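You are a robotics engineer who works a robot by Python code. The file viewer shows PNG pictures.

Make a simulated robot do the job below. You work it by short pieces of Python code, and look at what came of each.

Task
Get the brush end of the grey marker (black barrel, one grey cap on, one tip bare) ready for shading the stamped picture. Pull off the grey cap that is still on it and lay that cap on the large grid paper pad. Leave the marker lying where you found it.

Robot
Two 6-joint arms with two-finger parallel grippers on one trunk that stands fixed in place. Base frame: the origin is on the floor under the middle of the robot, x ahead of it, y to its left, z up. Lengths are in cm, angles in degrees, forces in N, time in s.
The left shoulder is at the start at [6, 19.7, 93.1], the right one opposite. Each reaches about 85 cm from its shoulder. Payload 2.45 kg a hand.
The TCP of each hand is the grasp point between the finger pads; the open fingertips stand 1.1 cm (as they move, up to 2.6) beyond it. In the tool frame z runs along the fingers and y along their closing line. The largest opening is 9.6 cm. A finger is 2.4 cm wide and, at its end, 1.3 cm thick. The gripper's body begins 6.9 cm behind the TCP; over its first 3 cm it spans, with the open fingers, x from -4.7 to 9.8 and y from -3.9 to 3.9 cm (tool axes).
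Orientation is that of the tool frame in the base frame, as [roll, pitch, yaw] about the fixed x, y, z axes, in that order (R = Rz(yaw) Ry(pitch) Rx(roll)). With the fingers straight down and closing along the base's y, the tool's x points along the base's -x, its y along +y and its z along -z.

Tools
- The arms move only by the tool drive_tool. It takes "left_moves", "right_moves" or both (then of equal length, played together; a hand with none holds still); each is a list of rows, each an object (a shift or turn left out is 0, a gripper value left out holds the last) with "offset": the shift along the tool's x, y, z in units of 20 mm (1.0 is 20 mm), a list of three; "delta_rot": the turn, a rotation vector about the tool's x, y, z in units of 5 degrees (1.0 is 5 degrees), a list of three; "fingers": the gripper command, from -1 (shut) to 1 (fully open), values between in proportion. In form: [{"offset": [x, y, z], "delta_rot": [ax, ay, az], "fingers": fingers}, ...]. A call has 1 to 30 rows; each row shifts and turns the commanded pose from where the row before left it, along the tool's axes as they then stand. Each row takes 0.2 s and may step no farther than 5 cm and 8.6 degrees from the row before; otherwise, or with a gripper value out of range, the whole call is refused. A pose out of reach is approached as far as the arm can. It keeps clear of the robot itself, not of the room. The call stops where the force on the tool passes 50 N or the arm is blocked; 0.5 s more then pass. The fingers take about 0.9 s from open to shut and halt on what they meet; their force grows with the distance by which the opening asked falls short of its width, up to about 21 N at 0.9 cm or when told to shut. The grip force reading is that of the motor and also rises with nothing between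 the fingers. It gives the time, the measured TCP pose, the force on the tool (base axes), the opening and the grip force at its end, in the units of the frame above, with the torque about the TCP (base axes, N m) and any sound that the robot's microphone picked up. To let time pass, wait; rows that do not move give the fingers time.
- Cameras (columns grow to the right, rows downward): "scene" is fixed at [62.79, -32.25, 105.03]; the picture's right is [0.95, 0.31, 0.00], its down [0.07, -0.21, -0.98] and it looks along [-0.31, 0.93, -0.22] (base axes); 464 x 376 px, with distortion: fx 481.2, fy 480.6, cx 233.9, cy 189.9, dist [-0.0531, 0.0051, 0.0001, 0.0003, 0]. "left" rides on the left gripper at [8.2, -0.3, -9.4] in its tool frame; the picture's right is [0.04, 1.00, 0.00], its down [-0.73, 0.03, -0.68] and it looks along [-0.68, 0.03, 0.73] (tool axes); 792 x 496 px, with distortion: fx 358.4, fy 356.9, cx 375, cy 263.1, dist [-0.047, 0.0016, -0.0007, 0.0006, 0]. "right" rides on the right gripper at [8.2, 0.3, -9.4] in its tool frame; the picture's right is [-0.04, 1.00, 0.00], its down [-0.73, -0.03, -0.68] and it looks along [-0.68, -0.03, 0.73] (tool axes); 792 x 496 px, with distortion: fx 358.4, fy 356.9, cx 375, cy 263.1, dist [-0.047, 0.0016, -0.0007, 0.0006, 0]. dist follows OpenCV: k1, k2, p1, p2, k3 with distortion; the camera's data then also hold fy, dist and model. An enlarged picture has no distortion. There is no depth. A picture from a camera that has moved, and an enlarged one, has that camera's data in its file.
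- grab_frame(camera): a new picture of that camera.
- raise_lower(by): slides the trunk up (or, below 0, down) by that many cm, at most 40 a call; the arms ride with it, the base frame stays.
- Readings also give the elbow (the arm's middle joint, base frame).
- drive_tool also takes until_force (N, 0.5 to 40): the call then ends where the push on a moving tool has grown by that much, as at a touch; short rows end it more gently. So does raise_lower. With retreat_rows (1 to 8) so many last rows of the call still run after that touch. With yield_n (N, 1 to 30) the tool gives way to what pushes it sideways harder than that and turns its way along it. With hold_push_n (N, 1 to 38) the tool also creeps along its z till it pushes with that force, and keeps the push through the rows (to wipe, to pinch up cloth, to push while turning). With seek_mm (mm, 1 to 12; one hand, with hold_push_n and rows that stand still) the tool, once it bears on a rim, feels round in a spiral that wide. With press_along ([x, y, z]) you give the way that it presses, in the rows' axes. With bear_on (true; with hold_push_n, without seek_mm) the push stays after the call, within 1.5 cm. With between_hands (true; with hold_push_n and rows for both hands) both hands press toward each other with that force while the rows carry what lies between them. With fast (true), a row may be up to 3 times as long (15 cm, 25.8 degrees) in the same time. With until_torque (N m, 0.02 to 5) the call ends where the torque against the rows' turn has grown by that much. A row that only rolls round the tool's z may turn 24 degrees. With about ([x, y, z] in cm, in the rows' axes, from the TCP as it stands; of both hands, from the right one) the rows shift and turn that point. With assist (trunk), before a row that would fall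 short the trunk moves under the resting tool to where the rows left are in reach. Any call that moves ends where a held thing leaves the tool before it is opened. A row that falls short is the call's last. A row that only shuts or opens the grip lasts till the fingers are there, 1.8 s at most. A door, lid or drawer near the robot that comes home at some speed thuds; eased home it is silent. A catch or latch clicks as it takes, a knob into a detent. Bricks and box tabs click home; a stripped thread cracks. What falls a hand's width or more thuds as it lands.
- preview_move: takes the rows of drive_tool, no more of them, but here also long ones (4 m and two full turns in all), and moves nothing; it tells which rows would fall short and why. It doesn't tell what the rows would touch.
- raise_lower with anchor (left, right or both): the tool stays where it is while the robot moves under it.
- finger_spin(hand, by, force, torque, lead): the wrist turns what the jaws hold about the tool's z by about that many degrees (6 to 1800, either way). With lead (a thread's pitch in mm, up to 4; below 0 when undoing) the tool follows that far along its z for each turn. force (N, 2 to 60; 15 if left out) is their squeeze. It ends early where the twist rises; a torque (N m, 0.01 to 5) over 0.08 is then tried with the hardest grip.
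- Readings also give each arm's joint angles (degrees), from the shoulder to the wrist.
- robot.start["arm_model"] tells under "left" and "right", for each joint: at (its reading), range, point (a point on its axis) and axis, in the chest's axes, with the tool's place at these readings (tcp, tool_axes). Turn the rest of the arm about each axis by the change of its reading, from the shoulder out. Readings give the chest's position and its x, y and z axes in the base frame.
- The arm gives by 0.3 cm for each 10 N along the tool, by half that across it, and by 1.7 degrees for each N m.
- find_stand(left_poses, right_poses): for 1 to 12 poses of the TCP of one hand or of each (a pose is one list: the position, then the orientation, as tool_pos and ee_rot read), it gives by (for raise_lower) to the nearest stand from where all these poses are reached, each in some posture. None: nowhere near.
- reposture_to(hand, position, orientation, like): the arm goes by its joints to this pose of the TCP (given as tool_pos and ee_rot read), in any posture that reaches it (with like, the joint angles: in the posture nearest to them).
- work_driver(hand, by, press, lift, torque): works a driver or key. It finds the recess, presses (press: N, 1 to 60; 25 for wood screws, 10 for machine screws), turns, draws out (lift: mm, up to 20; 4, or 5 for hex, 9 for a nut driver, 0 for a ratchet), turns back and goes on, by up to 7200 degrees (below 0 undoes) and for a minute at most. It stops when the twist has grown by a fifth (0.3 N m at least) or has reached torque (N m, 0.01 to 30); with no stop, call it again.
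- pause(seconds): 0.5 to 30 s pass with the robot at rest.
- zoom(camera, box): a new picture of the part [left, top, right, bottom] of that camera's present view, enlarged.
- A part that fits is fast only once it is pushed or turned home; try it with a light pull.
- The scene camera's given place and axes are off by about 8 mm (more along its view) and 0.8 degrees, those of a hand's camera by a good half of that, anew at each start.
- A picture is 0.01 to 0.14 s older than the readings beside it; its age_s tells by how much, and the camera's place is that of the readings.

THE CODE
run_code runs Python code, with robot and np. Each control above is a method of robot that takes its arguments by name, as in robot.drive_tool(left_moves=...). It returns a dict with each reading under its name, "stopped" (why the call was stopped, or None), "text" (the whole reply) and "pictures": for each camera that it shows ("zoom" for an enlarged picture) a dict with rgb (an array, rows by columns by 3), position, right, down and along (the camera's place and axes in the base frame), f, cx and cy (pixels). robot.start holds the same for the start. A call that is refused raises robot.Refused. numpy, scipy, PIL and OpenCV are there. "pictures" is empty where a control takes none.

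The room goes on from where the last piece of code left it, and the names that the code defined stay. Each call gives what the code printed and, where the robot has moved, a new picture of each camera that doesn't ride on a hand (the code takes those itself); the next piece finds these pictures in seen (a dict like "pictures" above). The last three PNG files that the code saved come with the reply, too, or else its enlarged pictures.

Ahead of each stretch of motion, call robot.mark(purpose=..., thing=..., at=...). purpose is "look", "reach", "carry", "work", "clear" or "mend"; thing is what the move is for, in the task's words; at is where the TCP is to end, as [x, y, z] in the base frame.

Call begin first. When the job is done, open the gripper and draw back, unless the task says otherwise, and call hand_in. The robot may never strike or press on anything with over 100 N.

Request:
begin()

```text
The code runs in /workdir/runs/start0.
clock: 0.0
left_tool_pos: [31.77, 48.22, 94.86]
left_ee_rot: [180.0, 0.0, 179.9]
left_ft_force: [-0.2, 0.3, -0.2]
left_wrist_torque: [-0.01, 0.01, 0.0]
left_finger_gap: 9.6
left_gripper_force: 0.1
left_joint angles: [35.8, -1.0, 0.0, 100.3, -17.2, 69.4, -31.4]
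left_elbow: [8.54, 33.07, 124.21]
right_tool_pos: [43.26, 8.35, 93.62]
right_ee_rot: [-179.9, 0.0, 180.0]
right_ft_force: [0.0, -0.2, -0.3]
right_wrist_torque: [0.01, 0.01, -0.01]
right_finger_gap: 9.59
right_gripper_force: 0.0
right_joint angles: [-42.6, 39.6, 0.0, 81.5, -15.3, 73.4, 48.8]
right_elbow: [24.01, -12.46, 120.73]
trunk travel left (down, up): [-40.6, 18.4]
chest position: [-0.01, 0.01, 92.97]
chest axes: [[1.0, 0.0004, -0.0004], [-0.0004, 1.0, 0.0], [0.0004, 0.0, 1.0]]
at 0 s; pictures: scene
```

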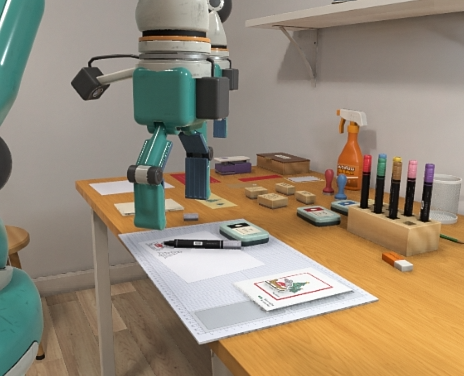

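```python
from PIL import Image
import cv2
print(robot.start.keys())
def save(p,name):
    Image.fromarray(np.asarray(p['rgb']).astype('uint8')).save(name)
def info(p):
    return {k:v for k,v in p.items() if k!='rgb'}
z=robot.zoom(camera='scene',box=[130,190,290,310]); save(z['pictures']['zoom'],'z.png'); print(info(z['pictures']['zoom']))
r=robot.grab_frame(camera='right'); save(r['pictures']['right'],'r.png');print(info(r['pictures']['right']))
l=robot.grab_frame(camera='left'); save(l['pictures']['left'],'l.png');print(info(l['pictures']['left']))
print(robot.start['arm_model'])
print(r.keys())
```

```text
dict_keys(['stopped', 'text', 'clock', 'left_tool_pos', 'left_ee_rot', 'left_ft_force', 'left_wrist_torque', 'left_finger_gap', 'left_gripper_force', 'left_joint angles', 'left_elbow', 'right_tool_pos', 'right_ee_rot', 'right_ft_force', 'right_wrist_torque', 'right_finger_gap', 'right_gripper_force', 'right_joint angles', 'right_elbow', 'trunk travel left (down, up)', 'chest position', 'chest axes', 'pictures', 'arm_model'])
{'position': array([ 62.79, -32.25, 105.03]), 'right': array([0.9498, 0.3129, 0.    ]), 'down': array([ 0.0684, -0.2075, -0.9758]), 'along': array([-0.3054,  0.9268, -0.2185]), 'f': 1388.2, 'cx': 301.6, 'cy': 15.5, 'age_s': 0.05}
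{'position': array([ 34.86,   8.58, 102.86]), 'right': array([0.0395, 0.9992, 0.0013]), 'down': array([ 0.7344, -0.0299,  0.6781]), 'along': array([ 0.6775, -0.0258, -0.7349]), 'f': 358.4, 'cx': 375.0, 'cy': 263.1, 'fy': 356.9, 'dist': array([-0.047 ,  0.0016, -0.0007,  0.0006,  0.    ]), 'model': 'radial', 'age_s': 0.049}
{'position': array([ 23.49,  48.  , 104.22]), 'right': array([-0.0415,  0.9992, -0.0013]), 'down': array([0.7315, 0.0313, 0.6811]), 'along': array([ 0.6806,  0.0273, -0.7322]), 'f': 358.4, 'cx': 375.0, 'cy': 263.1, 'fy': 356.9, 'dist': array([-0.047 ,  0.0016, -0.0007,  0.0006,  0.    ]), 'model': 'radial', 'age_s': 0.046}
{'left': {'at': [35.83, -0.98, 0.0, 100.33, -17.18, 69.38, -31.36], 'range': [[-129.0, 129.0], [-84.0, 118.0], [0.0, 0.0], [2.0, 147.0], [-164.0, 164.0], [-115.0, 115.0], [-172.0, 172.0]], 'point': [[5.97, 14.29, -14.7], [5.96, 19.72, 0.15], [5.82, 23.06, 9.62], [8.36, 32.85, 31.06], [16.13, 38.81, 31.04], [31.65, 48.25, 24.24], [31.66, 48.25, 17.24]], 'axis': [[-0.0004, 0.3429, 0.9394], [-0.5852, 0.7616, -0.2782], [0.0, 0.0, 0.0], [-0.5852, 0.7616, -0.2782], [-0.8002, -0.4868, 0.3503], [-0.5203, 0.854, -0.0016], [-0.0025, 0.0004, 1.0]], 'slides': [False, False, False, False, False, False, False], 'tcp': [31.7, 48.24, 2.08], 'tool_axes': [[-1.0, 0.0001, -0.0025], [0.0001, 1.0, -0.0004], [0.0025, -0.0004, -1.0]]}, 'right': {'at': [-42.62, 39.62, 0.0, 81.47, -15.25, 73.37, 48.85], 'range': [[-129.0, 129.0], [-84.0, 118.0], [0.0, 0.0], [2.0, 147.0], [-164.0, 164.0], [-115.0, 115.0], [-172.0, 172.0]], 'point': [[5.97, -14.3, -14.7], [5.96, -19.72, 0.15], [10.67, -18.3, 8.91], [23.67, -12.47, 27.85], [30.77, -5.76, 28.52], [42.99, 8.24, 22.98], [42.99, 8.24, 15.98]], 'axis': [[0.0004, 0.3429, -0.9394], [-0.6773, 0.6912, 0.2521], [0.0, 0.0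, 0.0], [-0.6773, 0.6912, 0.2521], [0.6303, 0.7218, -0.2858], [-0.7533, 0.6577, -0.0001], [0.0003, 0.0003, -1.0]], 'slides': [False, False, False, False, False, False, False], 'tcp': [43.0, 8.24, 0.82], 'tool_axes': [[-1.0, -0.0004, -0.0003], [-0.0004, 1.0, 0.0003], [0.0003, 0.0003, -1.0]]}}
dict_keys(['stopped', 'text', 'taken', 'pictures'])
at 0 s; pictures: z.png, r.png, l.png
```

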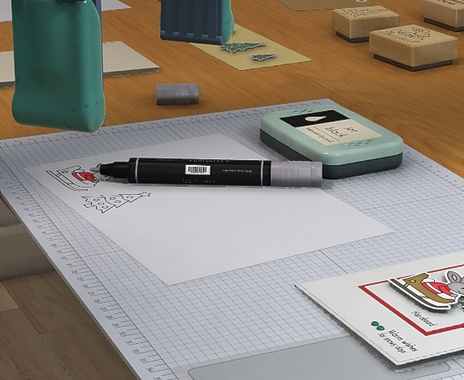

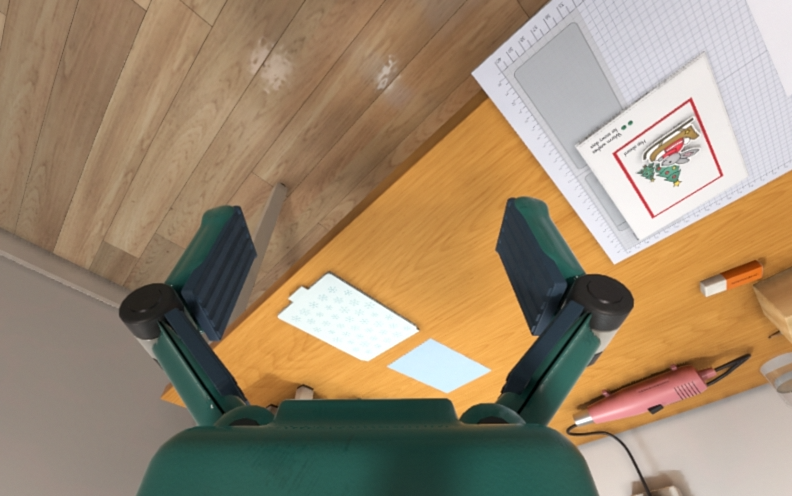

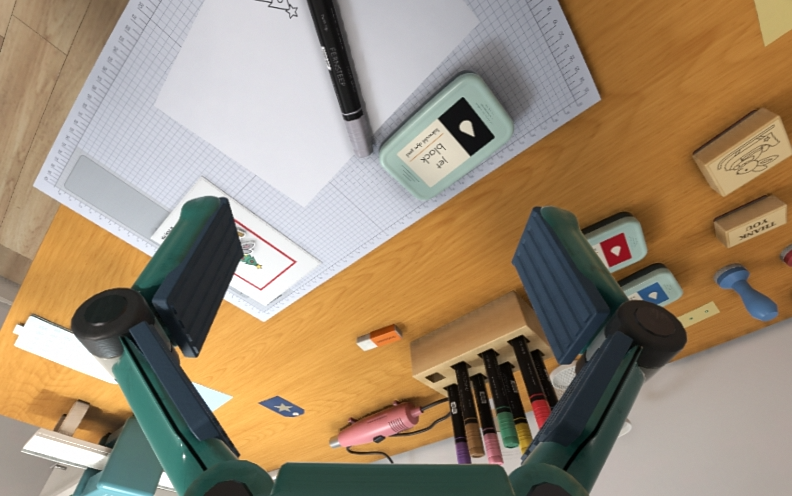

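```python
S0=robot.grab_frame(camera='scene')['pictures']['scene']; L0=l['pictures']['left']; R0=r['pictures']['right']
print(info(S0))
zs=robot.zoom(camera='scene',box=[155,210,250,285])['pictures']['zoom']; print(info(zs),zs['rgb'].shape)
zl=robot.zoom(camera='left',box=[240,0,520,175])['pictures']['zoom']; print(info(zl),zl['rgb'].shape)
def big(p,name,s=2):
    im=Image.fromarray(np.asarray(p['rgb']).astype('uint8')); im.resize((int(im.width*s),int(im.height*s)),Image.LANCZOS).save(name)
big(zs,'a.png');save(zl,'b.png');big(S0,'c.png',2.5)
```

```text
{'position': array([ 62.79, -32.25, 105.03]), 'right': array([0.9498, 0.3129, 0.    ]), 'down': array([ 0.0684, -0.2075, -0.9758]), 'along': array([-0.3054,  0.9268, -0.2185]), 'f': 481.2, 'cx': 233.9, 'cy': 189.9, 'fy': 480.6, 'dist': array([-0.0531,  0.0051,  0.0001,  0.0003,  0.    ]), 'model': 'radial', 'age_s': 0.05}
{'position': array([ 62.79, -32.25, 105.03]), 'right': array([0.9498, 0.3129, 0.    ]), 'down': array([ 0.0684, -0.2075, -0.9758]), 'along': array([-0.3054,  0.9268, -0.2185]), 'f': 2342.0, 'cx': 385.4, 'cy': -91.5, 'age_s': 0.05} (380, 464, 3)
{'position': array([ 23.49,  48.  , 104.22]), 'right': array([-0.0415,  0.9992, -0.0013]), 'down': array([0.7315, 0.0313, 0.6811]), 'along': array([ 0.6806,  0.0273, -0.7322]), 'f': 968.5, 'cx': 382.3, 'cy': 737.8, 'age_s': 0.046} (498, 792, 3)
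at 0 s; pictures: a.png, b.png, c.png
```

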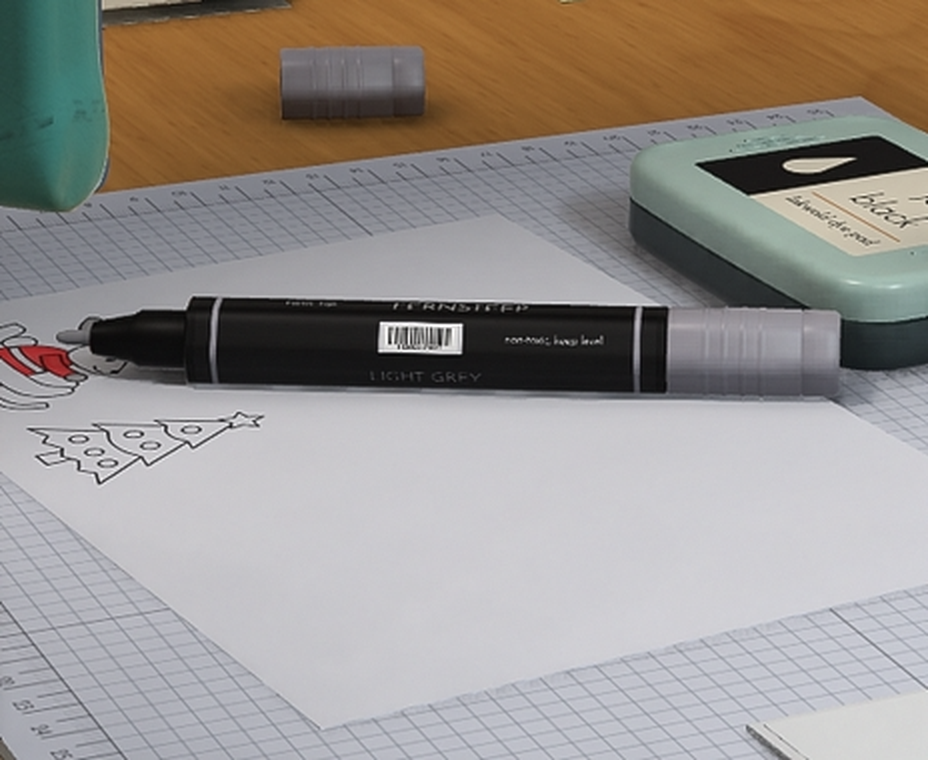

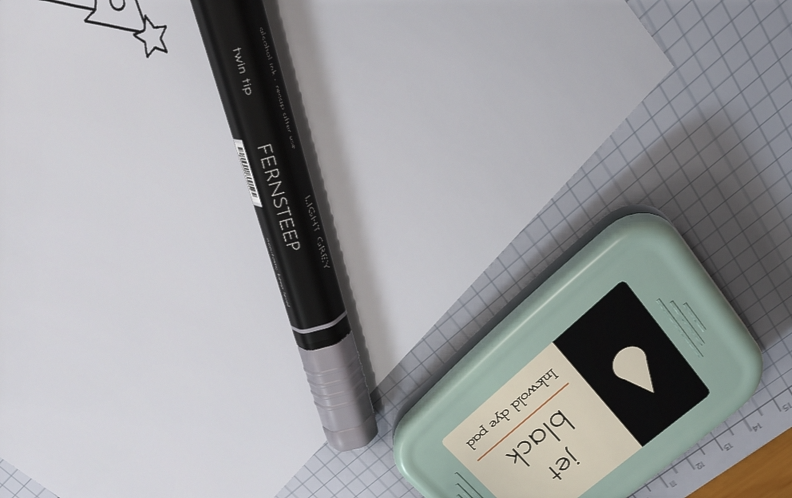

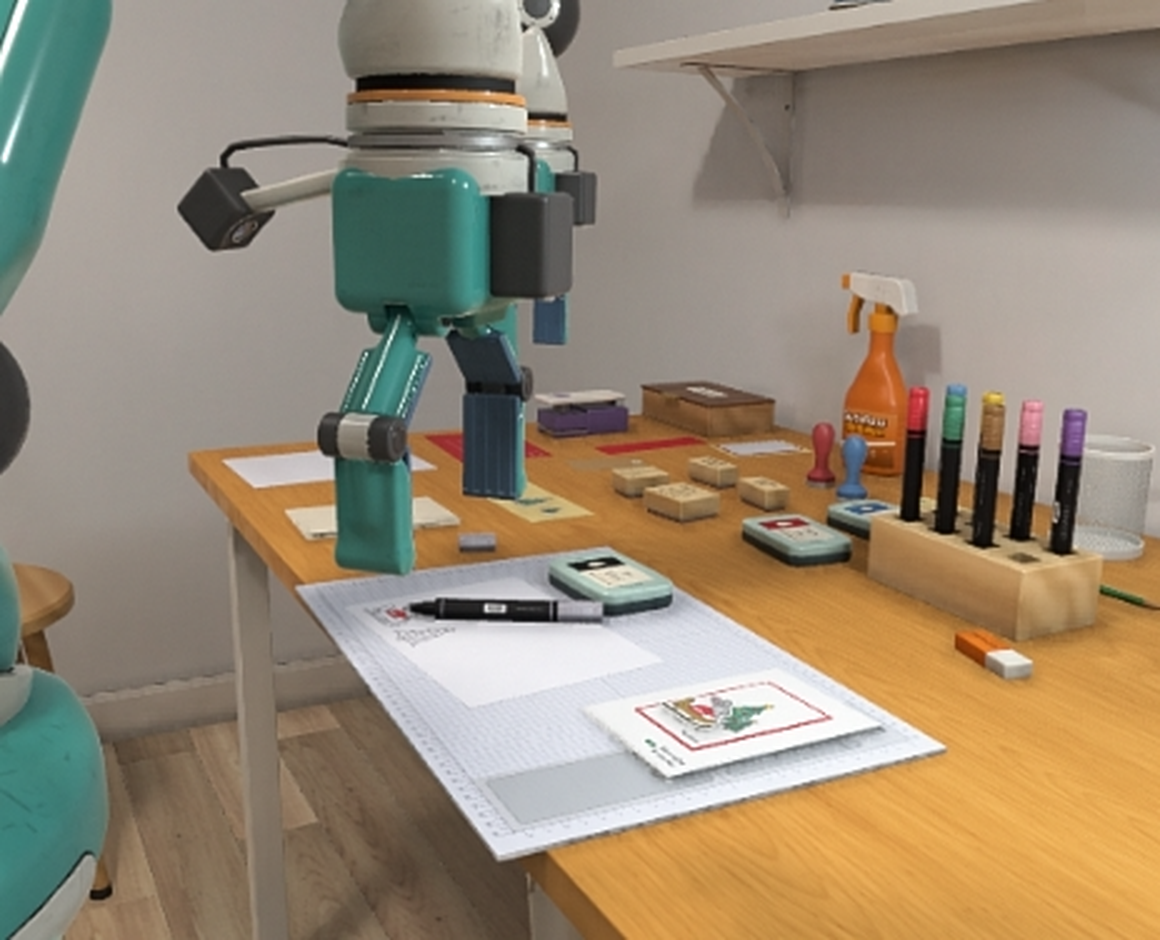

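```python
def ray(p,u,v):
    fx=p['f']; fy=p.get('fy',fx)
    if 'dist' in p:
        K=np.array([[fx,0,p['cx']],[0,fy,p['cy']],[0,0,1.]])
        x,y=cv2.undistortPoints(np.array([[[u,v]]],float),K,np.array(p['dist'],float))[0,0]
    else: x,y=(u-p['cx'])/fx,(v-p['cy'])/fy
    d=np.array(p['along'])+x*np.array(p['right'])+y*np.array(p['down'])
    return np.array(p['position'],float),d/np.linalg.norm(d)
def tri(*rs):
    A=np.zeros((3,3));b=np.zeros(3)
    for o,d in rs:
        M=np.eye(3)-np.outer(d,d);A+=M;b+=M@o
    x=np.linalg.solve(A,b)
    return x.round(2),[round(float(np.linalg.norm(np.cross(x-o,d))),2) for o,d in rs]
def onz(p,u,v,z):
    o,d=ray(p,u,v);return (o+d*(z-o[2])/d[2])
def proj(p,X):
    X=np.atleast_2d(np.array(X,float))-p['position']
    c=np.stack([X@p['right'],X@p['down'],X@p['along']],1)
    fx=p['f']; fy=p.get('fy',fx)
    K=np.array([[fx,0,p['cx']],[0,fy,p['cy']],[0,0,1.]])
    return cv2.projectPoints(c,np.zeros(3),np.zeros(3),K,np.array(p.get('dist',np.zeros(5)),float))[0][:,0]
np.set_printoptions(precision=2,suppress=True)
print('star',tri(ray(zs,246/2,421/2),ray(zl,152,37)))
print('paper corner far',tri(ray(zs,498/2,214/2),ray(zl,673,66)))
print('paper near-left',tri(ray(zs,322/2,728/2),ray(L0,155,106)))
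print('paper near-right',tri(ray(S0,662/2.5,660/2.5),ray(L0,305,207)))
print('pad far right',tri(ray(zs,862/2,97/2),ray(L0,601,99)))
print('pad near left',tri(ray(S0,499/2.5,858/2.5),ray(L0,34,186),ray(R0,472,72)))
print('pad near right',tri(ray(S0,945/2.5,748/2.5),ray(L0,264,321),ray(R0,616,263)))
print('cap/barrel mid',tri(ray(zs,667/2,350/2),ray(zl,326,349)))
print('cap end mid',tri(ray(zs,840/2,354/2),ray(zl,352,437)))
```

```text
star (array([27.58, 42.6 , 75.17]), [0.3, 0.3])
paper corner far (array([27.58, 55.46, 75.28]), [0.26, 0.26])
paper near-left (array([34.33, 30.7 , 74.95]), [0.28, 0.28])
paper near-right (array([43.67, 42.  , 74.96]), [0.17, 0.17])
pad far right (array([32.23, 66.36, 75.2 ]), [0.29, 0.29])
pad near left (array([42.36, 15.4 , 74.65]), [0.41, 0.3, 0.11])
pad near right (array([62.49, 34.54, 74.42]), [0.27, 0.06, 0.31])
cap/barrel mid (array([34.56, 46.82, 75.9 ]), [0.11, 0.11])
cap end mid (array([37.52, 47.71, 75.76]), [0.31, 0.31])
at 0 s; pictures: none, as the robot has not moved
```

```python
def top(p,z,xr=(10,70),yr=(10,75),s=14):
    xs=np.arange(xr[1],xr[0],-1/s); ys=np.arange(yr[1],yr[0],-1/s)
    Y,X=np.meshgrid(ys,xs); P=np.stack([X,Y,np.full_like(X,z)],-1).reshape(-1,3)
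    c=(P-p['position']); c=np.stack([c@p['right'],c@p['down'],c@p['along']],1)
    x=c[:,0]/c[:,2];y=c[:,1]/c[:,2];r2=x*x+y*y
    k=p.get('dist',np.zeros(5)); g=1+k[0]*r2+k[1]*r2*r2
    xd=x*g+2*k[2]*x*y+k[3]*(r2+2*x*x); yd=y*g+k[2]*(r2+2*y*y)+2*k[3]*x*y
    u=xd*p['f']+p['cx'];v=yd*p.get('fy',p['f'])+p['cy']
    bad=(c[:,2]<0.1)|(r2>3); u[bad]=-9;v[bad]=-9
    im=cv2.remap(np.asarray(p['rgb']).astype('uint8'),u.reshape(X.shape).astype('f'),v.reshape(X.shape).astype('f'),cv2.INTER_CUBIC)
    for x_ in range(int(np.ceil(xr[0]/5)*5),int(xr[1]),5):
        r_=int((xr[1]-x_)*s); cv2.line(im,(0,r_),(im.shape[1],r_),(255,0,0),1); cv2.putText(im,f'x{x_}',(2,r_-2),0,0.45,(255,0,0),1)
    for y_ in range(int(np.ceil(yr[0]/5)*5),int(yr[1]),5):
        c_=int((yr[1]-y_)*s); cv2.line(im,(c_,0),(c_,im.shape[0]),(255,0,0),1); cv2.putText(im,f'y{y_}',(c_+2,12),0,0.45,(255,0,0),1)
    return im
Image.fromarray(top(L0,75)).save('a.png');Image.fromarray(top(S0,75)).save('b.png');Image.fromarray(top(R0,75)).save('c.png')
for n,(u,v) in dict(tip=(57,337),neck=(92,338),b0=(188,340),b1=(667,350),end=(840,354)).items(): print(n,onz(zs,u/2,v/2,75.8))
for n,(u,v) in dict(l0=(190,0),r0=(262,0),l1=(298,350),r1=(353,335),le=(329,447),re=(377,432)).items(): print(n,onz(zl,u,v,75.8))
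```

```text
tip [23.21 44.31 75.8 ]
neck [23.87 44.47 75.8 ]
b0 [25.66 44.94 75.8 ]
b1 [34.52 47.25 75.8 ]
end [37.7  48.05 75.8 ]
l0 [26.48 43.57 75.8 ]
r0 [26.41 45.26 75.8 ]
l1 [34.56 45.96 75.8 ]
r1 [34.06 47.55 75.8 ]
le [37.55 46.87 75.8 ]
re [36.99 48.36 75.8 ]
at 0 s; pictures: a.png, b.png, c.png
```

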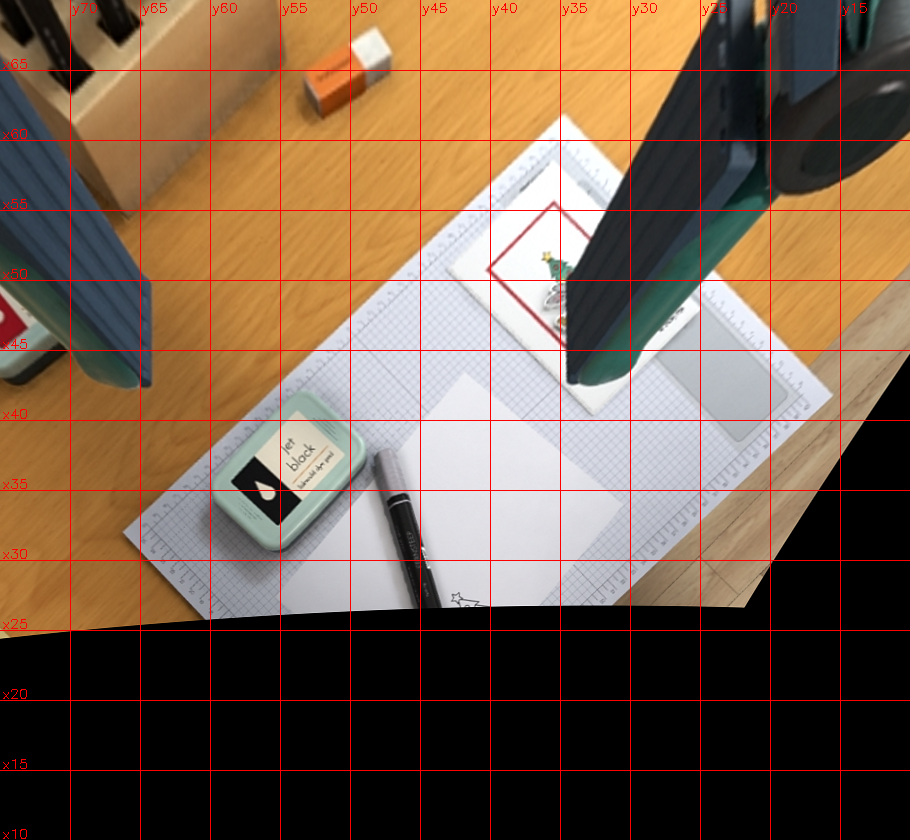

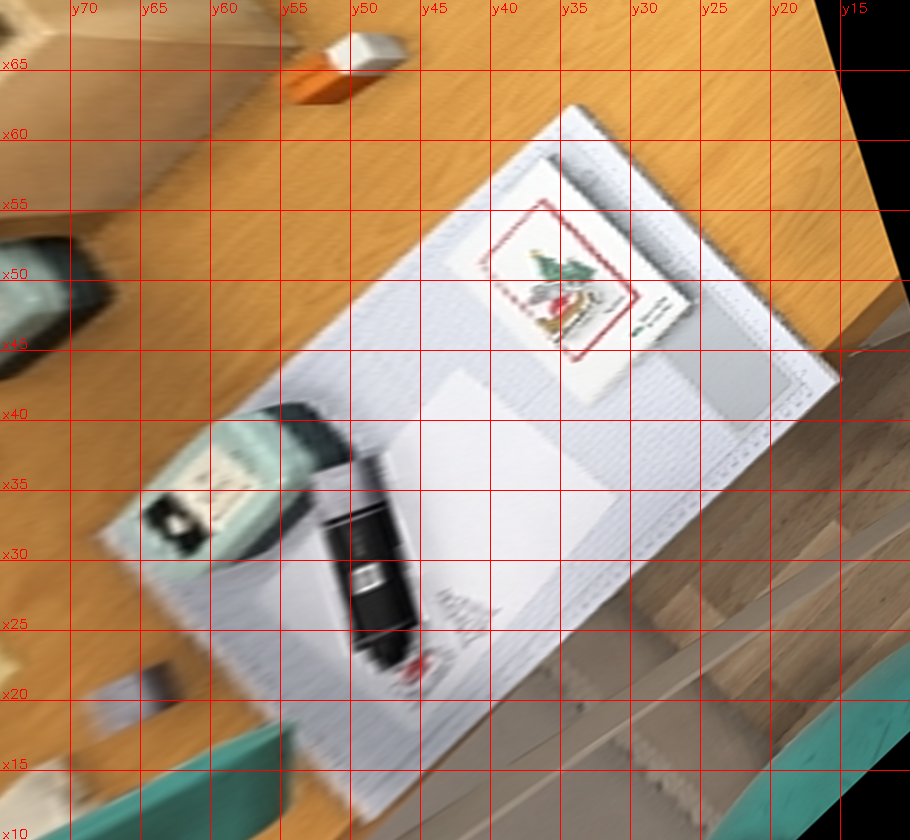

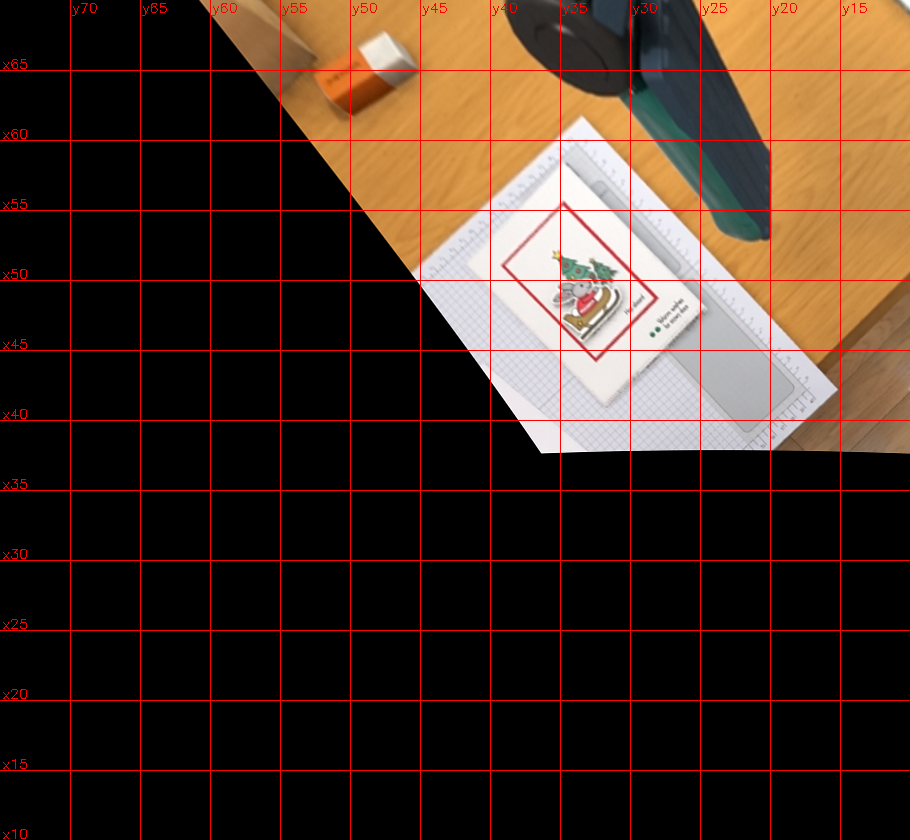

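```python
from scipy.spatial.transform import Rotation as Rot, Slerp
def RM(e): return Rot.from_euler('xyz',e,degrees=True).as_matrix()
def EU(R): return Rot.from_matrix(R).as_euler('xyz',degrees=True)
st=dict(robot.start)
def pose(h,s=None):
    s=s or st; return np.array(s[h+'_tool_pos'],float),RM(s[h+'_ee_rot'])
ims=[]
for h in ['left','right']:
    row=[]
    p,R=pose(h)
    for box in ([140,170,300,370],[470,170,630,370]):
        z=robot.zoom(camera=h,box=box)['pictures']['zoom']
        im=np.asarray(z['rgb']).astype('uint8').copy()
        for sx in(-1.2,1.2):
            for sy in(-4.8,4.8):
                for sz in (1.1,0):
                    u,v=proj(z,p+R@[sx,sy,sz])[0]; cv2.circle(im,(int(round(u)),int(round(v))),3,(255,0,0) if sz else (255,255,0),-1)
        row.append(im); print(im.shape)
    ims.append(np.hstack(row))
Image.fromarray(np.vstack(ims)).save('a.png')
def Rdown(yaw,tilt=0): # tilt>0: the wrist leans toward the tool's +x
    return RM([180,0,yaw])@Rot.from_euler('y',-tilt,degrees=True).as_matrix()
print(Rdown(-90,25))
print(robot.find_stand(left_poses=[[27.8,44.85,77.7,*EU(Rdown(196.6))],[37,41,85,*EU(Rdown(90))]],right_poses=[[37,31.4,85,*EU(Rdown(-90,25))],[38,27.5,78,*EU(Rdown(-130,25))]])['text'])
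```

```text
(498, 792, 3)
(498, 792, 3)
(498, 792, 3)
(498, 792, 3)
[[ 0.   -1.   -0.  ]
 [-0.91 -0.    0.42]
 [-0.42  0.   -0.91]]
by: None
at 0 s; pictures: scene, a.png
```

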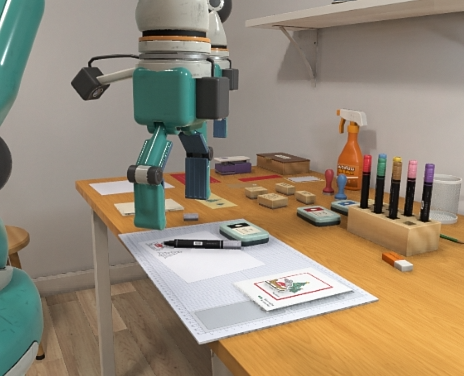

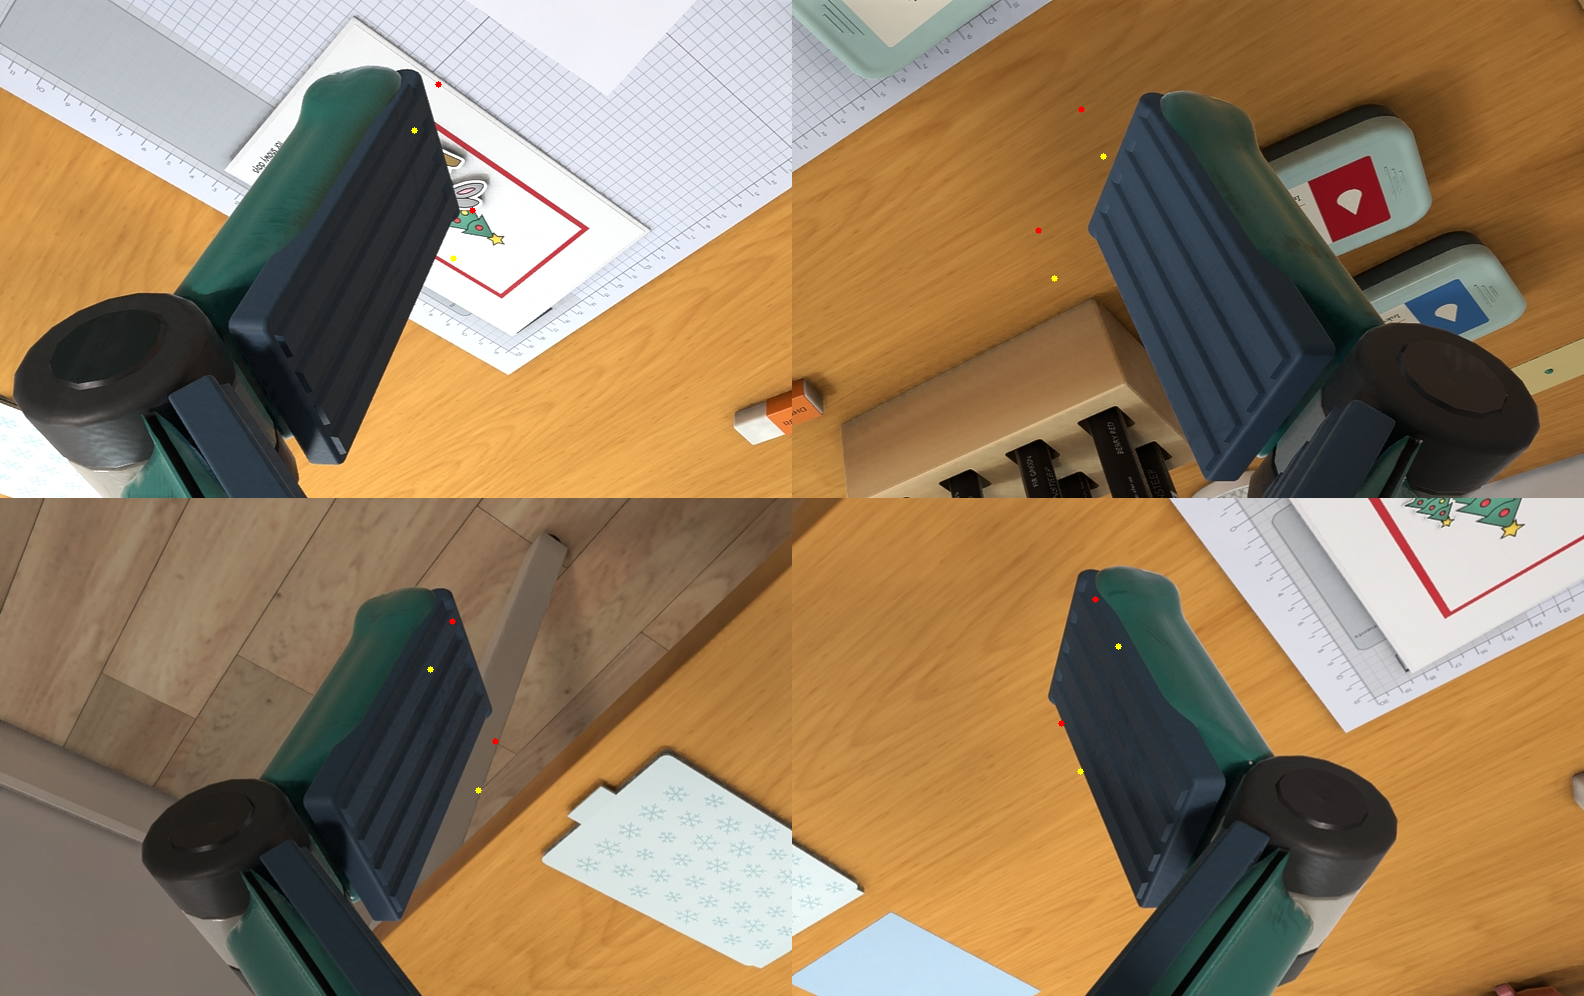

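```python
from scipy.optimize import least_squares
AM=robot.start['arm_model']
def fk(h,q,chest=None):
    m=AM[h]; c=np.array(chest if chest is not None else st['chest position'])
    R=np.eye(3);t=np.zeros(3);pts=[]
    for i in range(7):
        a=np.array(m['axis'][i]);p=np.array(m['point'][i]); pts.append(R@p+t+c)
        if np.linalg.norm(a)<.5: continue
        Ri=Rot.from_rotvec(a/np.linalg.norm(a)*np.radians(q[i]-m['at'][i])).as_matrix()
        t=t+R@(p-Ri@p);R=R@Ri
    return R@np.array(m['tcp'])+t+c,R@np.array(m['tool_axes']).T,np.array(pts)
idx=[0,1,3,4,5,6]
def ik(h,p,R,q0=None,chest=None):
    q0=np.array(q0 if q0 is not None else st[h+'_joint angles'],float); rg=np.array(AM[h]['range'])[idx]
    def f(x):
        q=np.zeros(7);q[idx]=x;P,Q,_=fk(h,q,chest)
        return np.r_[P-p,Rot.from_matrix(Q@R.T).as_rotvec()*30]
    s=least_squares(f,np.clip(q0[idx],rg[:,0]+.01,rg[:,1]-.01),bounds=(rg[:,0],rg[:,1]))
    q=np.zeros(7);q[idx]=s.x;return q,round(float(np.linalg.norm(s.fun)),2)
print(ik('left',[27.8,44.85,77.7],Rdown(196.6)))
for P in ([37,41,85],[37,36,85],[38,32,86]):
    for a in (-60,-90,-110):
        av=np.array([np.cos(np.radians(a)),np.sin(np.radians(a)),0])
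        print(P,a,ik('left',P,Rdown(180+a)),ik('right',P+av*9.6,Rdown(a,25)))
for ch in (93,86,80,75):
  for a in (-90,-130):
    for t in (15,25): print(ch,a,t,ik('right',[38,27.5,78],Rdown(a,t),chest=[0,0,ch]))
```

```text
(array([ 44.26,   7.58,   0.  , 127.73, -26.61,  33.28,  -6.72]), 0.0)
[37, 41, 85] -60 (array([ 26.04,   8.58,   0.  , 113.42, -23.26,  51.3 , -72.43]), 0.0) (array([-48.42,  77.3 ,   0.  ,  35.68,  10.81,  74.06, -73.01]), 0.0)
[37, 41, 85] -90 (array([  26.04,    8.58,    0.  ,  113.42,  -23.26,   51.3 , -102.43]), 0.0) (array([-54.36,  58.71,   0.  ,  75.77,   4.36,  41.61, -38.79]), 0.0)
[37, 41, 85] -110 (array([  26.04,    8.58,    0.  ,  113.42,  -23.26,   51.3 , -122.42]), 0.0) (array([-61.04,  55.55,   0.  ,  84.26, -10.04,  33.43,  -2.37]), 0.0)
[37, 36, 85] -60 (array([ 18.64,   7.16,   0.  , 119.13, -25.14,  49.9 , -62.93]), 0.0) (array([-45.32,  65.59,   0.  ,  58.1 ,  11.14,  64.07, -78.06]), 0.0)
[37, 36, 85] -90 (array([ 18.64,   7.16,   0.  , 119.13, -25.14,  49.9 , -92.93]), 0.0) (array([-51.19,  51.47,   0.  ,  88.25,   5.23,  36.57, -42.89]), 0.0)
[37, 36, 85] -110 (array([  18.64,    7.16,    0.  ,  119.13,  -25.14,   49.9 , -112.92]), 0.0) (array([-58.24,  48.44,   0.  ,  96.55, -11.03,  28.03,  -3.8 ]), 0.0)
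[38, 32, 86] -60 (array([ 11.25,   7.4 ,   0.  , 119.81, -25.41,  51.61, -55.51]), 0.0) (array([-42.13,  59.88,   0.  ,  65.64,  10.79,  62.77, -81.33]), 0.0)
[38, 32, 86] -90 (array([ 11.25,   7.4 ,   0.  , 119.81, -25.41,  51.61, -85.51]), 0.0) (array([-47.67,  46.25,   0.  ,  94.  ,   5.66,  36.25, -46.77]), 0.0)
[38, 32, 86] -110 (array([  11.25,    7.4 ,    0.  ,  119.81,  -25.41,   51.61, -105.5 ]), 0.0) (array([-54.82,  42.89,   0.  , 102.84, -10.44,  26.94,  -7.64]), 0.0)
93 -90 15 (array([-52.06,  63.58,   0.  ,  77.85,  -4.56,  42.67, -34.46]), 0.0)
93 -90 25 (array([-49.29,  59.89,   0.  ,  87.44,   6.66,  29.11, -46.41]), 0.0)
93 -130 15 (array([-56.21,  62.72,   0.  ,  81.38, -20.18,  39.34,  20.59]), 0.0)
93 -130 25 (array([-56.5 ,  58.81,   0.  ,  92.86, -34.87,  23.72,  35.25]), 0.0)
86 -90 15 (array([-53.62,  58.39,   0.  ,  73.29,  -3.76,  52.47, -33.97]), 0.0)
86 -90 25 (array([-51.05,  53.85,   0.  ,  83.77,   5.  ,  38.66, -42.74]), 0.0)
86 -130 15 (array([-57.65,  57.29,   0.  ,  76.95, -16.78,  48.98,  17.39]), 0.0)
86 -130 25 (array([-58.04,  52.37,   0.  ,  89.28, -25.55,  32.82,  26.17]), 0.0)
80 -90 15 (array([-54.88,  55.65,   0.  ,  66.37,  -3.26,  62.17, -33.48]), 0.0)
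80 -90 25 (array([-52.46,  50.2 ,   0.  ,  78.03,   4.08,  47.94, -40.16]), 0.0)
80 -130 15 (array([-58.8 ,  54.29,   0.  ,  70.31, -14.75,  58.5 ,  15.21]), 0.0)
80 -130 25 (array([-59.26,  48.37,   0.  ,  83.74, -20.74,  41.94,  21.26]), 0.0)
75 -90 15 (array([-55.87,  54.96,   0.  ,  57.82,  -2.97,  71.45, -33.07]), 0.0)
75 -90 25 (array([-53.56,  48.46,   0.  ,  71.14,   3.54,  56.49, -38.28]), 0.0)
75 -130 15 (array([-59.7 ,  53.28,   0.  ,  62.25, -13.55,  67.49,  13.57]), 0.0)
75 -130 25 (array([-60.22,  46.3 ,   0.  ,  77.18, -18.07,  50.33,  18.27]), 0.0)
at 0 s; pictures: none, as the robot has not moved
```

```python
def rows_between(p0,R0,p1,R1,f=None):
    r={'offset':(R0.T@(np.array(p1)-p0)/2).tolist(),'delta_rot':(np.degrees(Rot.from_matrix(R0.T@R1).as_rotvec())/5).tolist()}
    if f is not None: r['fingers']=float(f)
    return r
def chain(h,poses,start=None):
    p,R=start or pose(h);out=[]
    for q in poses:
        out.append(rows_between(p,R,q[0],q[1],q[2] if len(q)>2 else None));p,R=np.array(q[0],float),q[1]
    return out
for P,R in (([27.8,44.85,77.7],Rdown(196.6)),([37,41,85],Rdown(90))):
    print('L',P,robot.find_stand(left_poses=[[*P,*EU(R)]])['text'])
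for P,R in (([37,31.4,85],Rdown(-90,25)),([38,27.5,78],Rdown(-130,25)),([38,27.5,78],Rdown(-90,25)),([38,27.5,78],Rdown(-60,25)),([42,28,85],Rdown(-60,25)),([45,28,85],Rdown(-90,25))):
    print('R',P,EU(R),robot.find_stand(right_poses=[[*P,*EU(R)]])['text'])
    print('   ',robot.preview_move(right_moves=chain('right',[(P,R)]))['text'])
print(robot.preview_move(left_moves=chain('left',[([27.8,44.85,84],Rdown(196.6)),([27.8,44.85,77.7],Rdown(196.6)),([27.8,44.85,84],Rdown(196.6)),([37,41,85],Rdown(90))]))['text'])
```

```text
L [27.8, 44.85, 77.7] by: 0.0
L [37, 41, 85] by: 0.0
R [37, 31.4, 85] [180.  25. -90.] by: None
    right hand would fall short: row 1 (row 1: the arm would meet the robot's body; short by 22.8 cm and 83.0 degrees; no clear posture reaches the last pose from here; with assist the robot looks for a place from which the rows are in reach)
R [38, 27.5, 78] [-180.   25. -130.] by: None
    right hand would fall short: row 1 (row 1: the arm would meet the robot's body; short by 22.7 cm and 50.0 degrees; no clear posture reaches the last pose from here; with assist the robot looks for a place from which the rows are in reach)
R [38, 27.5, 78] [180.  25. -90.] by: None
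    right hand would fall short: row 1 (row 1: the arm would meet the robot's body; short by 21.7 cm and 80.0 degrees; no clear posture reaches the last pose from here; with assist the robot looks for a place from which the rows are in reach)
R [38, 27.5, 78] [180.  25. -60.] by: None
    right hand would fall short: row 1 (row 1: the arm would meet the robot's body; short by 20.5 cm and 98.0 degrees; no clear posture reaches the last pose from here; with assist the robot looks for a place from which the rows are in reach)
R [42, 28, 85] [180.  25. -60.] by: None
    right hand would fall short: row 1 (row 1: the arm would meet the robot's body; short by 17.6 cm and 99.0 degrees; no clear posture reaches the last pose from here; with assist the robot looks for a place from which the rows are in reach)
R [45, 28, 85] [180.  25. -90.] by: None
    right hand would fall short: row 1 (row 1: the arm would meet the robot's body; short by 18.5 cm and 80.0 degrees; no clear posture reaches the last pose from here; with assist the robot looks for a place from which the rows are in reach)
every row is in reach
at 0 s; pictures: scene
```

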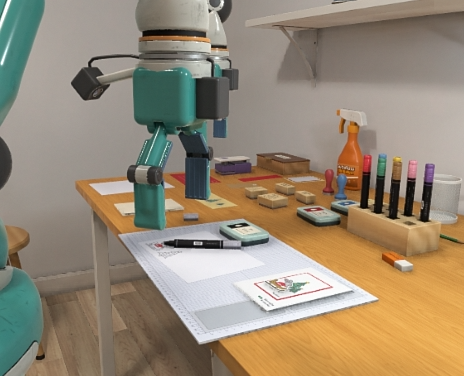

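```python
import time
t0=time.time()
for P in ([41,22,78],[39,27,78],[46,26,80],[55,30,78],[43,15,85],[40,10,85]):
    for a,t in ((180,0),(-90,0),(-90,25),(-90,45),(-90,60),(-60,45),(-130,45),(-30,45)):
        R=Rdown(a,t);q,e=ik('right',P,R)
        print(P,a,t,q.round(0),e,robot.find_stand(right_poses=[[*P,*EU(R)]])['text'],'|',robot.preview_move(right_moves=chain('right',[(P,R)]))['text'][36:170])
print(time.time()-t0)
```

```text
[41, 22, 78] 180 0 [-50.  66.   0.  70. -15.  60.  59.] 0.0 by: None | row 1: the arm would meet the robot's body; short by 18.4 cm and 0.0 degrees; no clear posture reaches the last pose from here; with a
[41, 22, 78] -90 0 [-50.  66.   0.  70. -15.  60. -31.] 0.0 by: None | row 1: the arm would meet the robot's body; short by 18.4 cm and 80.0 degrees; no clear posture reaches the last pose from here; with 
[41, 22, 78] -90 25 [-42.  56.   0.  93.   8.  28. -54.] 0.0 by: None | row 1: the arm would meet the robot's body; short by 14.5 cm and 64.0 degrees; no clear posture reaches the last pose from here; it do
[41, 22, 78] -90 45 [ -35.   54.    0.  105. -107.  -21.   56.] 0.0 by: 0.0 | 
[41, 22, 78] -90 60 [-29.  57.   0. 109. -78. -35.  21.] 0.0 by: 0.0 | 
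[41, 22, 78] -60 45 [ -32.   63.    0.   83.   38.   50. -113.] 0.0 by: 0.0 | 
[41, 22, 78] -130 45 [ -48.   52.    0.  117. -154.   22.  146.] 0.0 by: None | row 1: the arm would meet the robot's body; short by 15.4 cm and 49.0 degrees; no clear posture reaches the last pose from here; it do
[41, 22, 78] -30 45 [ -33.   78.    0.   50.   24.   83. -119.] 0.0 by: None | row 1: the arm would meet the robot's body; short by 2.5 cm and 18.0 degrees; no clear posture reaches the last pose from here; it doe
[39, 27, 78] 180 0 [-54.  73.   0.  58. -13.  66.  61.] 0.0 by: None | row 1: the arm would meet the robot's body; short by 22.7 cm and 0.0 degrees; no clear posture reaches the last pose from here; with a
[39, 27, 78] -90 0 [-54.  73.   0.  58. -13.  66. -29.] 0.0 by: None | row 1: the arm would meet the robot's body; short by 22.6 cm and 83.0 degrees; no clear posture reaches the last pose from here; with 
[39, 27, 78] -90 25 [-48.  60.   0.  87.   7.  30. -48.] 0.0 by: None | row 1: the arm would meet the robot's body; short by 21.0 cm and 79.0 degrees; no clear posture reaches the last pose from here; with 
[39, 27, 78] -90 45 [ -42.   58.    0.  100. -105.  -19.   60.] 0.0 by: None | row 1: the arm would meet the robot's body; short by 15.6 cm and 62.0 degrees; no clear posture reaches the last pose from here; it do
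[39, 27, 78] -90 60 [-37.  60.   0. 106. -70. -33.  21.] 0.0 by: -10.0 | row 1: the arm would meet the robot's body; short by 4.7 cm and 20.0 degrees; the last pose is in reach with the trunk moved by -10.0 
[39, 27, 78] -60 45 [ -37.   66.    0.   78.   40.   48. -109.] 0.0 by: None | row 1: the arm would meet the robot's body; short by 6.4 cm and 33.0 degrees; no clear posture reaches the last pose from here; it doe
[39, 27, 78] -130 45 [ -55.   57.    0.  110. -140.   20.  139.] 0.0 by: None | row 1: the arm would meet the robot's body; short by 21.2 cm and 57.0 degrees; no clear posture reaches the last pose from here; with 
[39, 27, 78] -30 45 [ -38.   84.    0.   40.   27.   85. -114.] 0.0 by: None | row 1: the arm would meet the robot's body; short by 7.8 cm and 48.0 degrees; no clear posture reaches the last pose from here; with a
[46, 26, 80] 180 0 [-49.  81.   0.  33. -13.  81.  53.] 0.0 by: None | row 1: the arm would meet the robot's body; short by 20.5 cm and 0.0 degrees; no clear posture reaches the last pose from here; with a
[46, 26, 80] -90 0 [-49.  81.   0.  33. -13.  81. -37.] 0.0 by: None | row 1: the arm would meet the robot's body; short by 20.4 cm and 82.0 degrees; no clear posture reaches the last pose from here; with 
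[46, 26, 80] -90 25 [-42.  64.   0.  72.   6.  42. -52.] 0.0 by: None | row 1: the arm would meet the robot's body; short by 18.5 cm and 76.0 degrees; no clear posture reaches the last pose from here; it do
[46, 26, 80] -90 45 [-36.  60.   0.  87.  49.  27. -97.] 0.0 by: None | row 1: the arm would meet the robot's body; short by 2.7 cm and 12.0 degrees; no clear posture reaches the last pose from here; it doe
[46, 26, 80] -90 60 [-31.  61.   0.  93. -94. -33.  43.] 0.0 by: 0.0 | 
[46, 26, 80] -60 45 [ -33.   72.    0.   58.   32.   62. -102.] 0.0 by: None | row 1: the arm would meet the robot's body; short by 2.0 cm and 11.0 degrees; no clear posture reaches the last pose from here; it doe
[46, 26, 80] -130 45 [ -47.   56.    0.  101. -130.   12.  121.] 0.0 by: None | row 1: the arm would meet the robot's body; short by 18.7 cm and 56.0 degrees; no clear posture reaches the last pose from here; it do
[46, 26, 80] -30 45 [ -34.   93.    0.   13.   26.  100. -110.] 2.69 by: None | row 1: the arm would meet the robot's body; short by 5.8 cm and 40.0 degrees; no clear posture reaches the last pose from here; it doe
[55, 30, 78] 180 0 [-45.  92.   0.  13. -14.  82.  47.] 6.27 by: None | row 1: the arm would meet the robot's body; short by 27.0 cm and 0.0 degrees; no clear posture reaches the last pose from here; with a
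[55, 30, 78] -90 0 [-45.  92.   0.  13. -14.  82. -43.] 6.26 by: None | row 1: the arm would meet the robot's body; short by 27.1 cm and 84.0 degrees; no clear posture reaches the last pose from here; with 
[55, 30, 78] -90 25 [-39.  92.   0.  13.   4.  70. -52.] 1.05 by: None | row 1: the arm would meet the robot's body; short by 25.5 cm and 81.0 degrees; no clear posture reaches the last pose from here; with 
[55, 30, 78] -90 45 [-33.  79.   0.  47.  31.  44. -77.] 0.0 by: None | row 1: the arm would meet the robot's body; short by 20.3 cm and 69.0 degrees; no clear posture reaches the last pose from here; it do
[55, 30, 78] -90 60 [ -29.   78.    0.   57. -120.  -40.   73.] 0.0 by: None | row 1: the arm would meet the robot's body; short by 0.4 cm and 1.0 degrees; no clear posture reaches the last pose from here; it does
[55, 30, 78] -60 45 [-31.  94.   0.  13.  28.  78. -91.] 4.02 by: None | row 1: the arm would meet the robot's body; short by 9.7 cm and 41.0 degrees; no clear posture reaches the last pose from here; with a
[55, 30, 78] -130 45 [-42.  70.   0.  73. -46.   9.  31.] 0.0 by: None | row 1: the arm would meet the robot's body; short by 25.7 cm and 59.0 degrees; no clear posture reaches the last pose from here; with 
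[55, 30, 78] -30 45 [ -32.   94.    0.   13.   25.   91. -112.] 10.5 by: None | row 1: the arm would meet the robot's body; short by 12.3 cm and 64.0 degrees; no clear posture reaches the last pose from here; with 
[43, 15, 85] 180 0 [-45.  53.   0.  78. -16.  64.  54.] 0.0 by: None | row 1: the arm would meet the robot's body; short by 8.3 cm and 0.0 degrees; no clear posture reaches the last pose from here; it does
[43, 15, 85] -90 0 [-45.  53.   0.  78. -16.  64. -36.] 0.0 by: None | row 1: the arm would meet the robot's body; short by 8.2 cm and 68.0 degrees; no clear posture reaches the last pose from here; it doe
[43, 15, 85] -90 25 [-37.  43.   0.  97.   7.  37. -58.] 0.0 by: 0.0 | 
[43, 15, 85] -90 45 [ -29.   41.    0.  108.   51.   28. -106.] 0.0 by: 0.0 | 
[43, 15, 85] -90 60 [ -23.   43.    0.  113.   82.   37. -141.] 0.0 by: 0.0 | 
[43, 15, 85] -60 45 [ -27.   51.    0.   86.   32.   58. -111.] 0.0 by: 0.0 | 
[43, 15, 85] -130 45 [ -42.   37.    0.  123. -151.   12.  137.] 0.0 by: 0.0 | 
[43, 15, 85] -30 45 [ -29.   66.    0.   58.   22.   89. -121.] 0.0 by: 0.0 | 
[40, 10, 85] 180 0 [-44.  43.   0.  95. -17.  57.  55.] 0.0 by: None | row 1: the arm would meet the robot's body; short by 1.9 cm and 0.0 degrees; no clear posture reaches the last pose from here; it does
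[40, 10, 85] -90 0 [-44.  43.   0.  95. -17.  57. -35.] 0.0 by: None | row 1: the arm would meet the robot's body; short by 1.9 cm and 18.0 degrees; no clear posture reaches the last pose from here; it doe
[40, 10, 85] -90 25 [-34.  35.   0. 110.   8.  33. -62.] 0.0 by: 0.0 | 
[40, 10, 85] -90 45 [ -25.   33.    0.  120.   56.   27. -116.] 0.0 by: 0.0 | 
[40, 10, 85] -90 60 [ -18.   37.    0.  124.   83.   38. -148.] 0.0 by: 0.0 | 
[40, 10, 85] -60 45 [ -23.   43.    0.  100.   33.   55. -117.] 0.0 by: 0.0 | 
[40, 10, 85] -130 45 [-39.  29.   0. 135.  16. -16. -33.] 0.0 by: 0.0 | 
[40, 10, 85] -30 45 [ -26.   55.    0.   77.   21.   81. -126.] 0.0 by: 0.0 | 
29.501985549926758
at 0 s; pictures: scene
```

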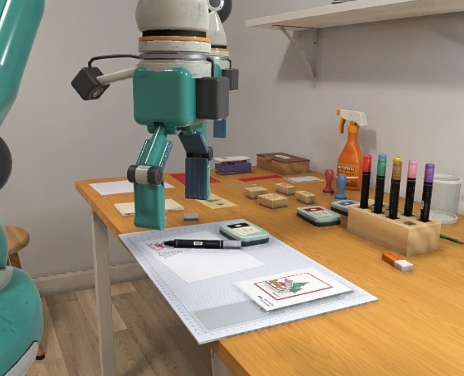

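```python
def Rlean(a,t,camup=True):
    # wrist leans toward azimuth a by t degrees, closing line level
    return Rdown(a+180,-t) if camup else Rdown(a,t)
for P in ([38.7,26.3,77.3],):
    for a in (-65,-80,-95,-110):
        for t in (45,50,55,60):
            R=Rlean(a,t)
            fs=robot.find_stand(right_poses=[[*P,*EU(R)]])['text']
            print(P,a,t,fs,robot.find_stand(right_poses=[[*P,*EU(Rlean(a,t,False))]])['text'],[ik('right',P,R,q0=[-35,50,0,90,30,50,80],chest=[0,0,c])[0].round(0) for c in (83,73)])
```

```text
[38.7, 26.3, 77.3] -65 45 by: None by: None [array([-40.,  55.,   0.,  82.,  38.,  50.,  82.]), array([-43.,  49.,   0.,  72.,  32.,  61.,  95.])]
[38.7, 26.3, 77.3] -65 50 by: None by: None [array([-38.,  55.,   0.,  84.,  45.,  50.,  75.]), array([-41.,  48.,   0.,  75.,  38.,  60.,  89.])]
[38.7, 26.3, 77.3] -65 55 by: -10.0 by: -10.0 [array([-37.,  55.,   0.,  85.,  51.,  51.,  68.]), array([-40.,  48.,   0.,  78.,  45.,  59.,  83.])]
[38.7, 26.3, 77.3] -65 60 by: 0.0 by: 0.0 [array([-35.,  56.,   0.,  86.,  58.,  53.,  62.]), array([-38.,  49.,   0.,  80.,  51.,  59.,  77.])]
[38.7, 26.3, 77.3] -80 45 by: None by: None [array([-42.,  49.,   0.,  93.,  44.,  34.,  87.]), array([-45.,  42.,   0.,  84.,  32.,  45., 105.])]
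[38.7, 26.3, 77.3] -80 50 by: -20.0 by: -20.0 [array([-40.,  49.,   0.,  96.,  55.,  34.,  75.]), array([-43.,  42.,   0.,  88.,  41.,  43.,  96.])]
[38.7, 26.3, 77.3] -80 55 by: -10.0 by: -10.0 [array([-39.,  50.,   0.,  98.,  66.,  35.,  63.]), array([-42.,  41.,   0.,  91.,  51.,  42.,  86.])]
[38.7, 26.3, 77.3] -80 60 by: 0.0 by: 0.0 [array([-37.,  50.,   0., 100.,  76.,  38.,  53.]), array([-40.,  41.,   0.,  94.,  60.,  42.,  76.])]
[38.7, 26.3, 77.3] -95 45 by: None by: None [array([-45.,  46.,   0., 102.,  51.,  19.,  93.]), array([-48.,  38.,   0.,  93.,  27.,  31., 121.])]
[38.7, 26.3, 77.3] -95 50 by: None by: None [array([-44.,  45.,   0., 105.,  75.,  19.,  68.]), array([-47.,  37.,   0.,  97.,  41.,  26., 108.])]
[38.7, 26.3, 77.3] -95 55 by: -20.0 by: -20.0 [array([-43.,  46.,   0., 108.,  94.,  22.,  48.]), array([-46.,  36.,   0., 101.,  58.,  24.,  90.])]
[38.7, 26.3, 77.3] -95 60 by: -10.0 by: -10.0 [array([-41.,  46.,   0., 110., 108.,  27.,  33.]), array([-44.,  36.,   0., 104.,  76.,  25.,  71.])]
[38.7, 26.3, 77.3] -110 45 by: None by: None [array([-50.,  44.,   0., 107.,  55.,   4., 104.]), array([-53.,  36.,   0.,  98.,   7.,  19., 155.])]
[38.7, 26.3, 77.3] -110 50 by: None by: None [array([-49.,  44.,   0., 111., 135.,   8.,  23.]), array([-52.,  35.,   0., 103.,  21.,  12., 140.])]
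[38.7, 26.3, 77.3] -110 55 by: None by: None [array([-48.,  44.,   0., 114., 149.,  16.,   8.]), array([-51.,  34.,   0., 107.,  65.,   7.,  95.])]
[38.7, 26.3, 77.3] -110 60 by: None by: None [array([-47.,  45.,   0., 117., 153.,  24.,   2.]), array([-50.,  34.,   0., 111., 121.,  10.,  38.])]
at 0 s; pictures: scene
```

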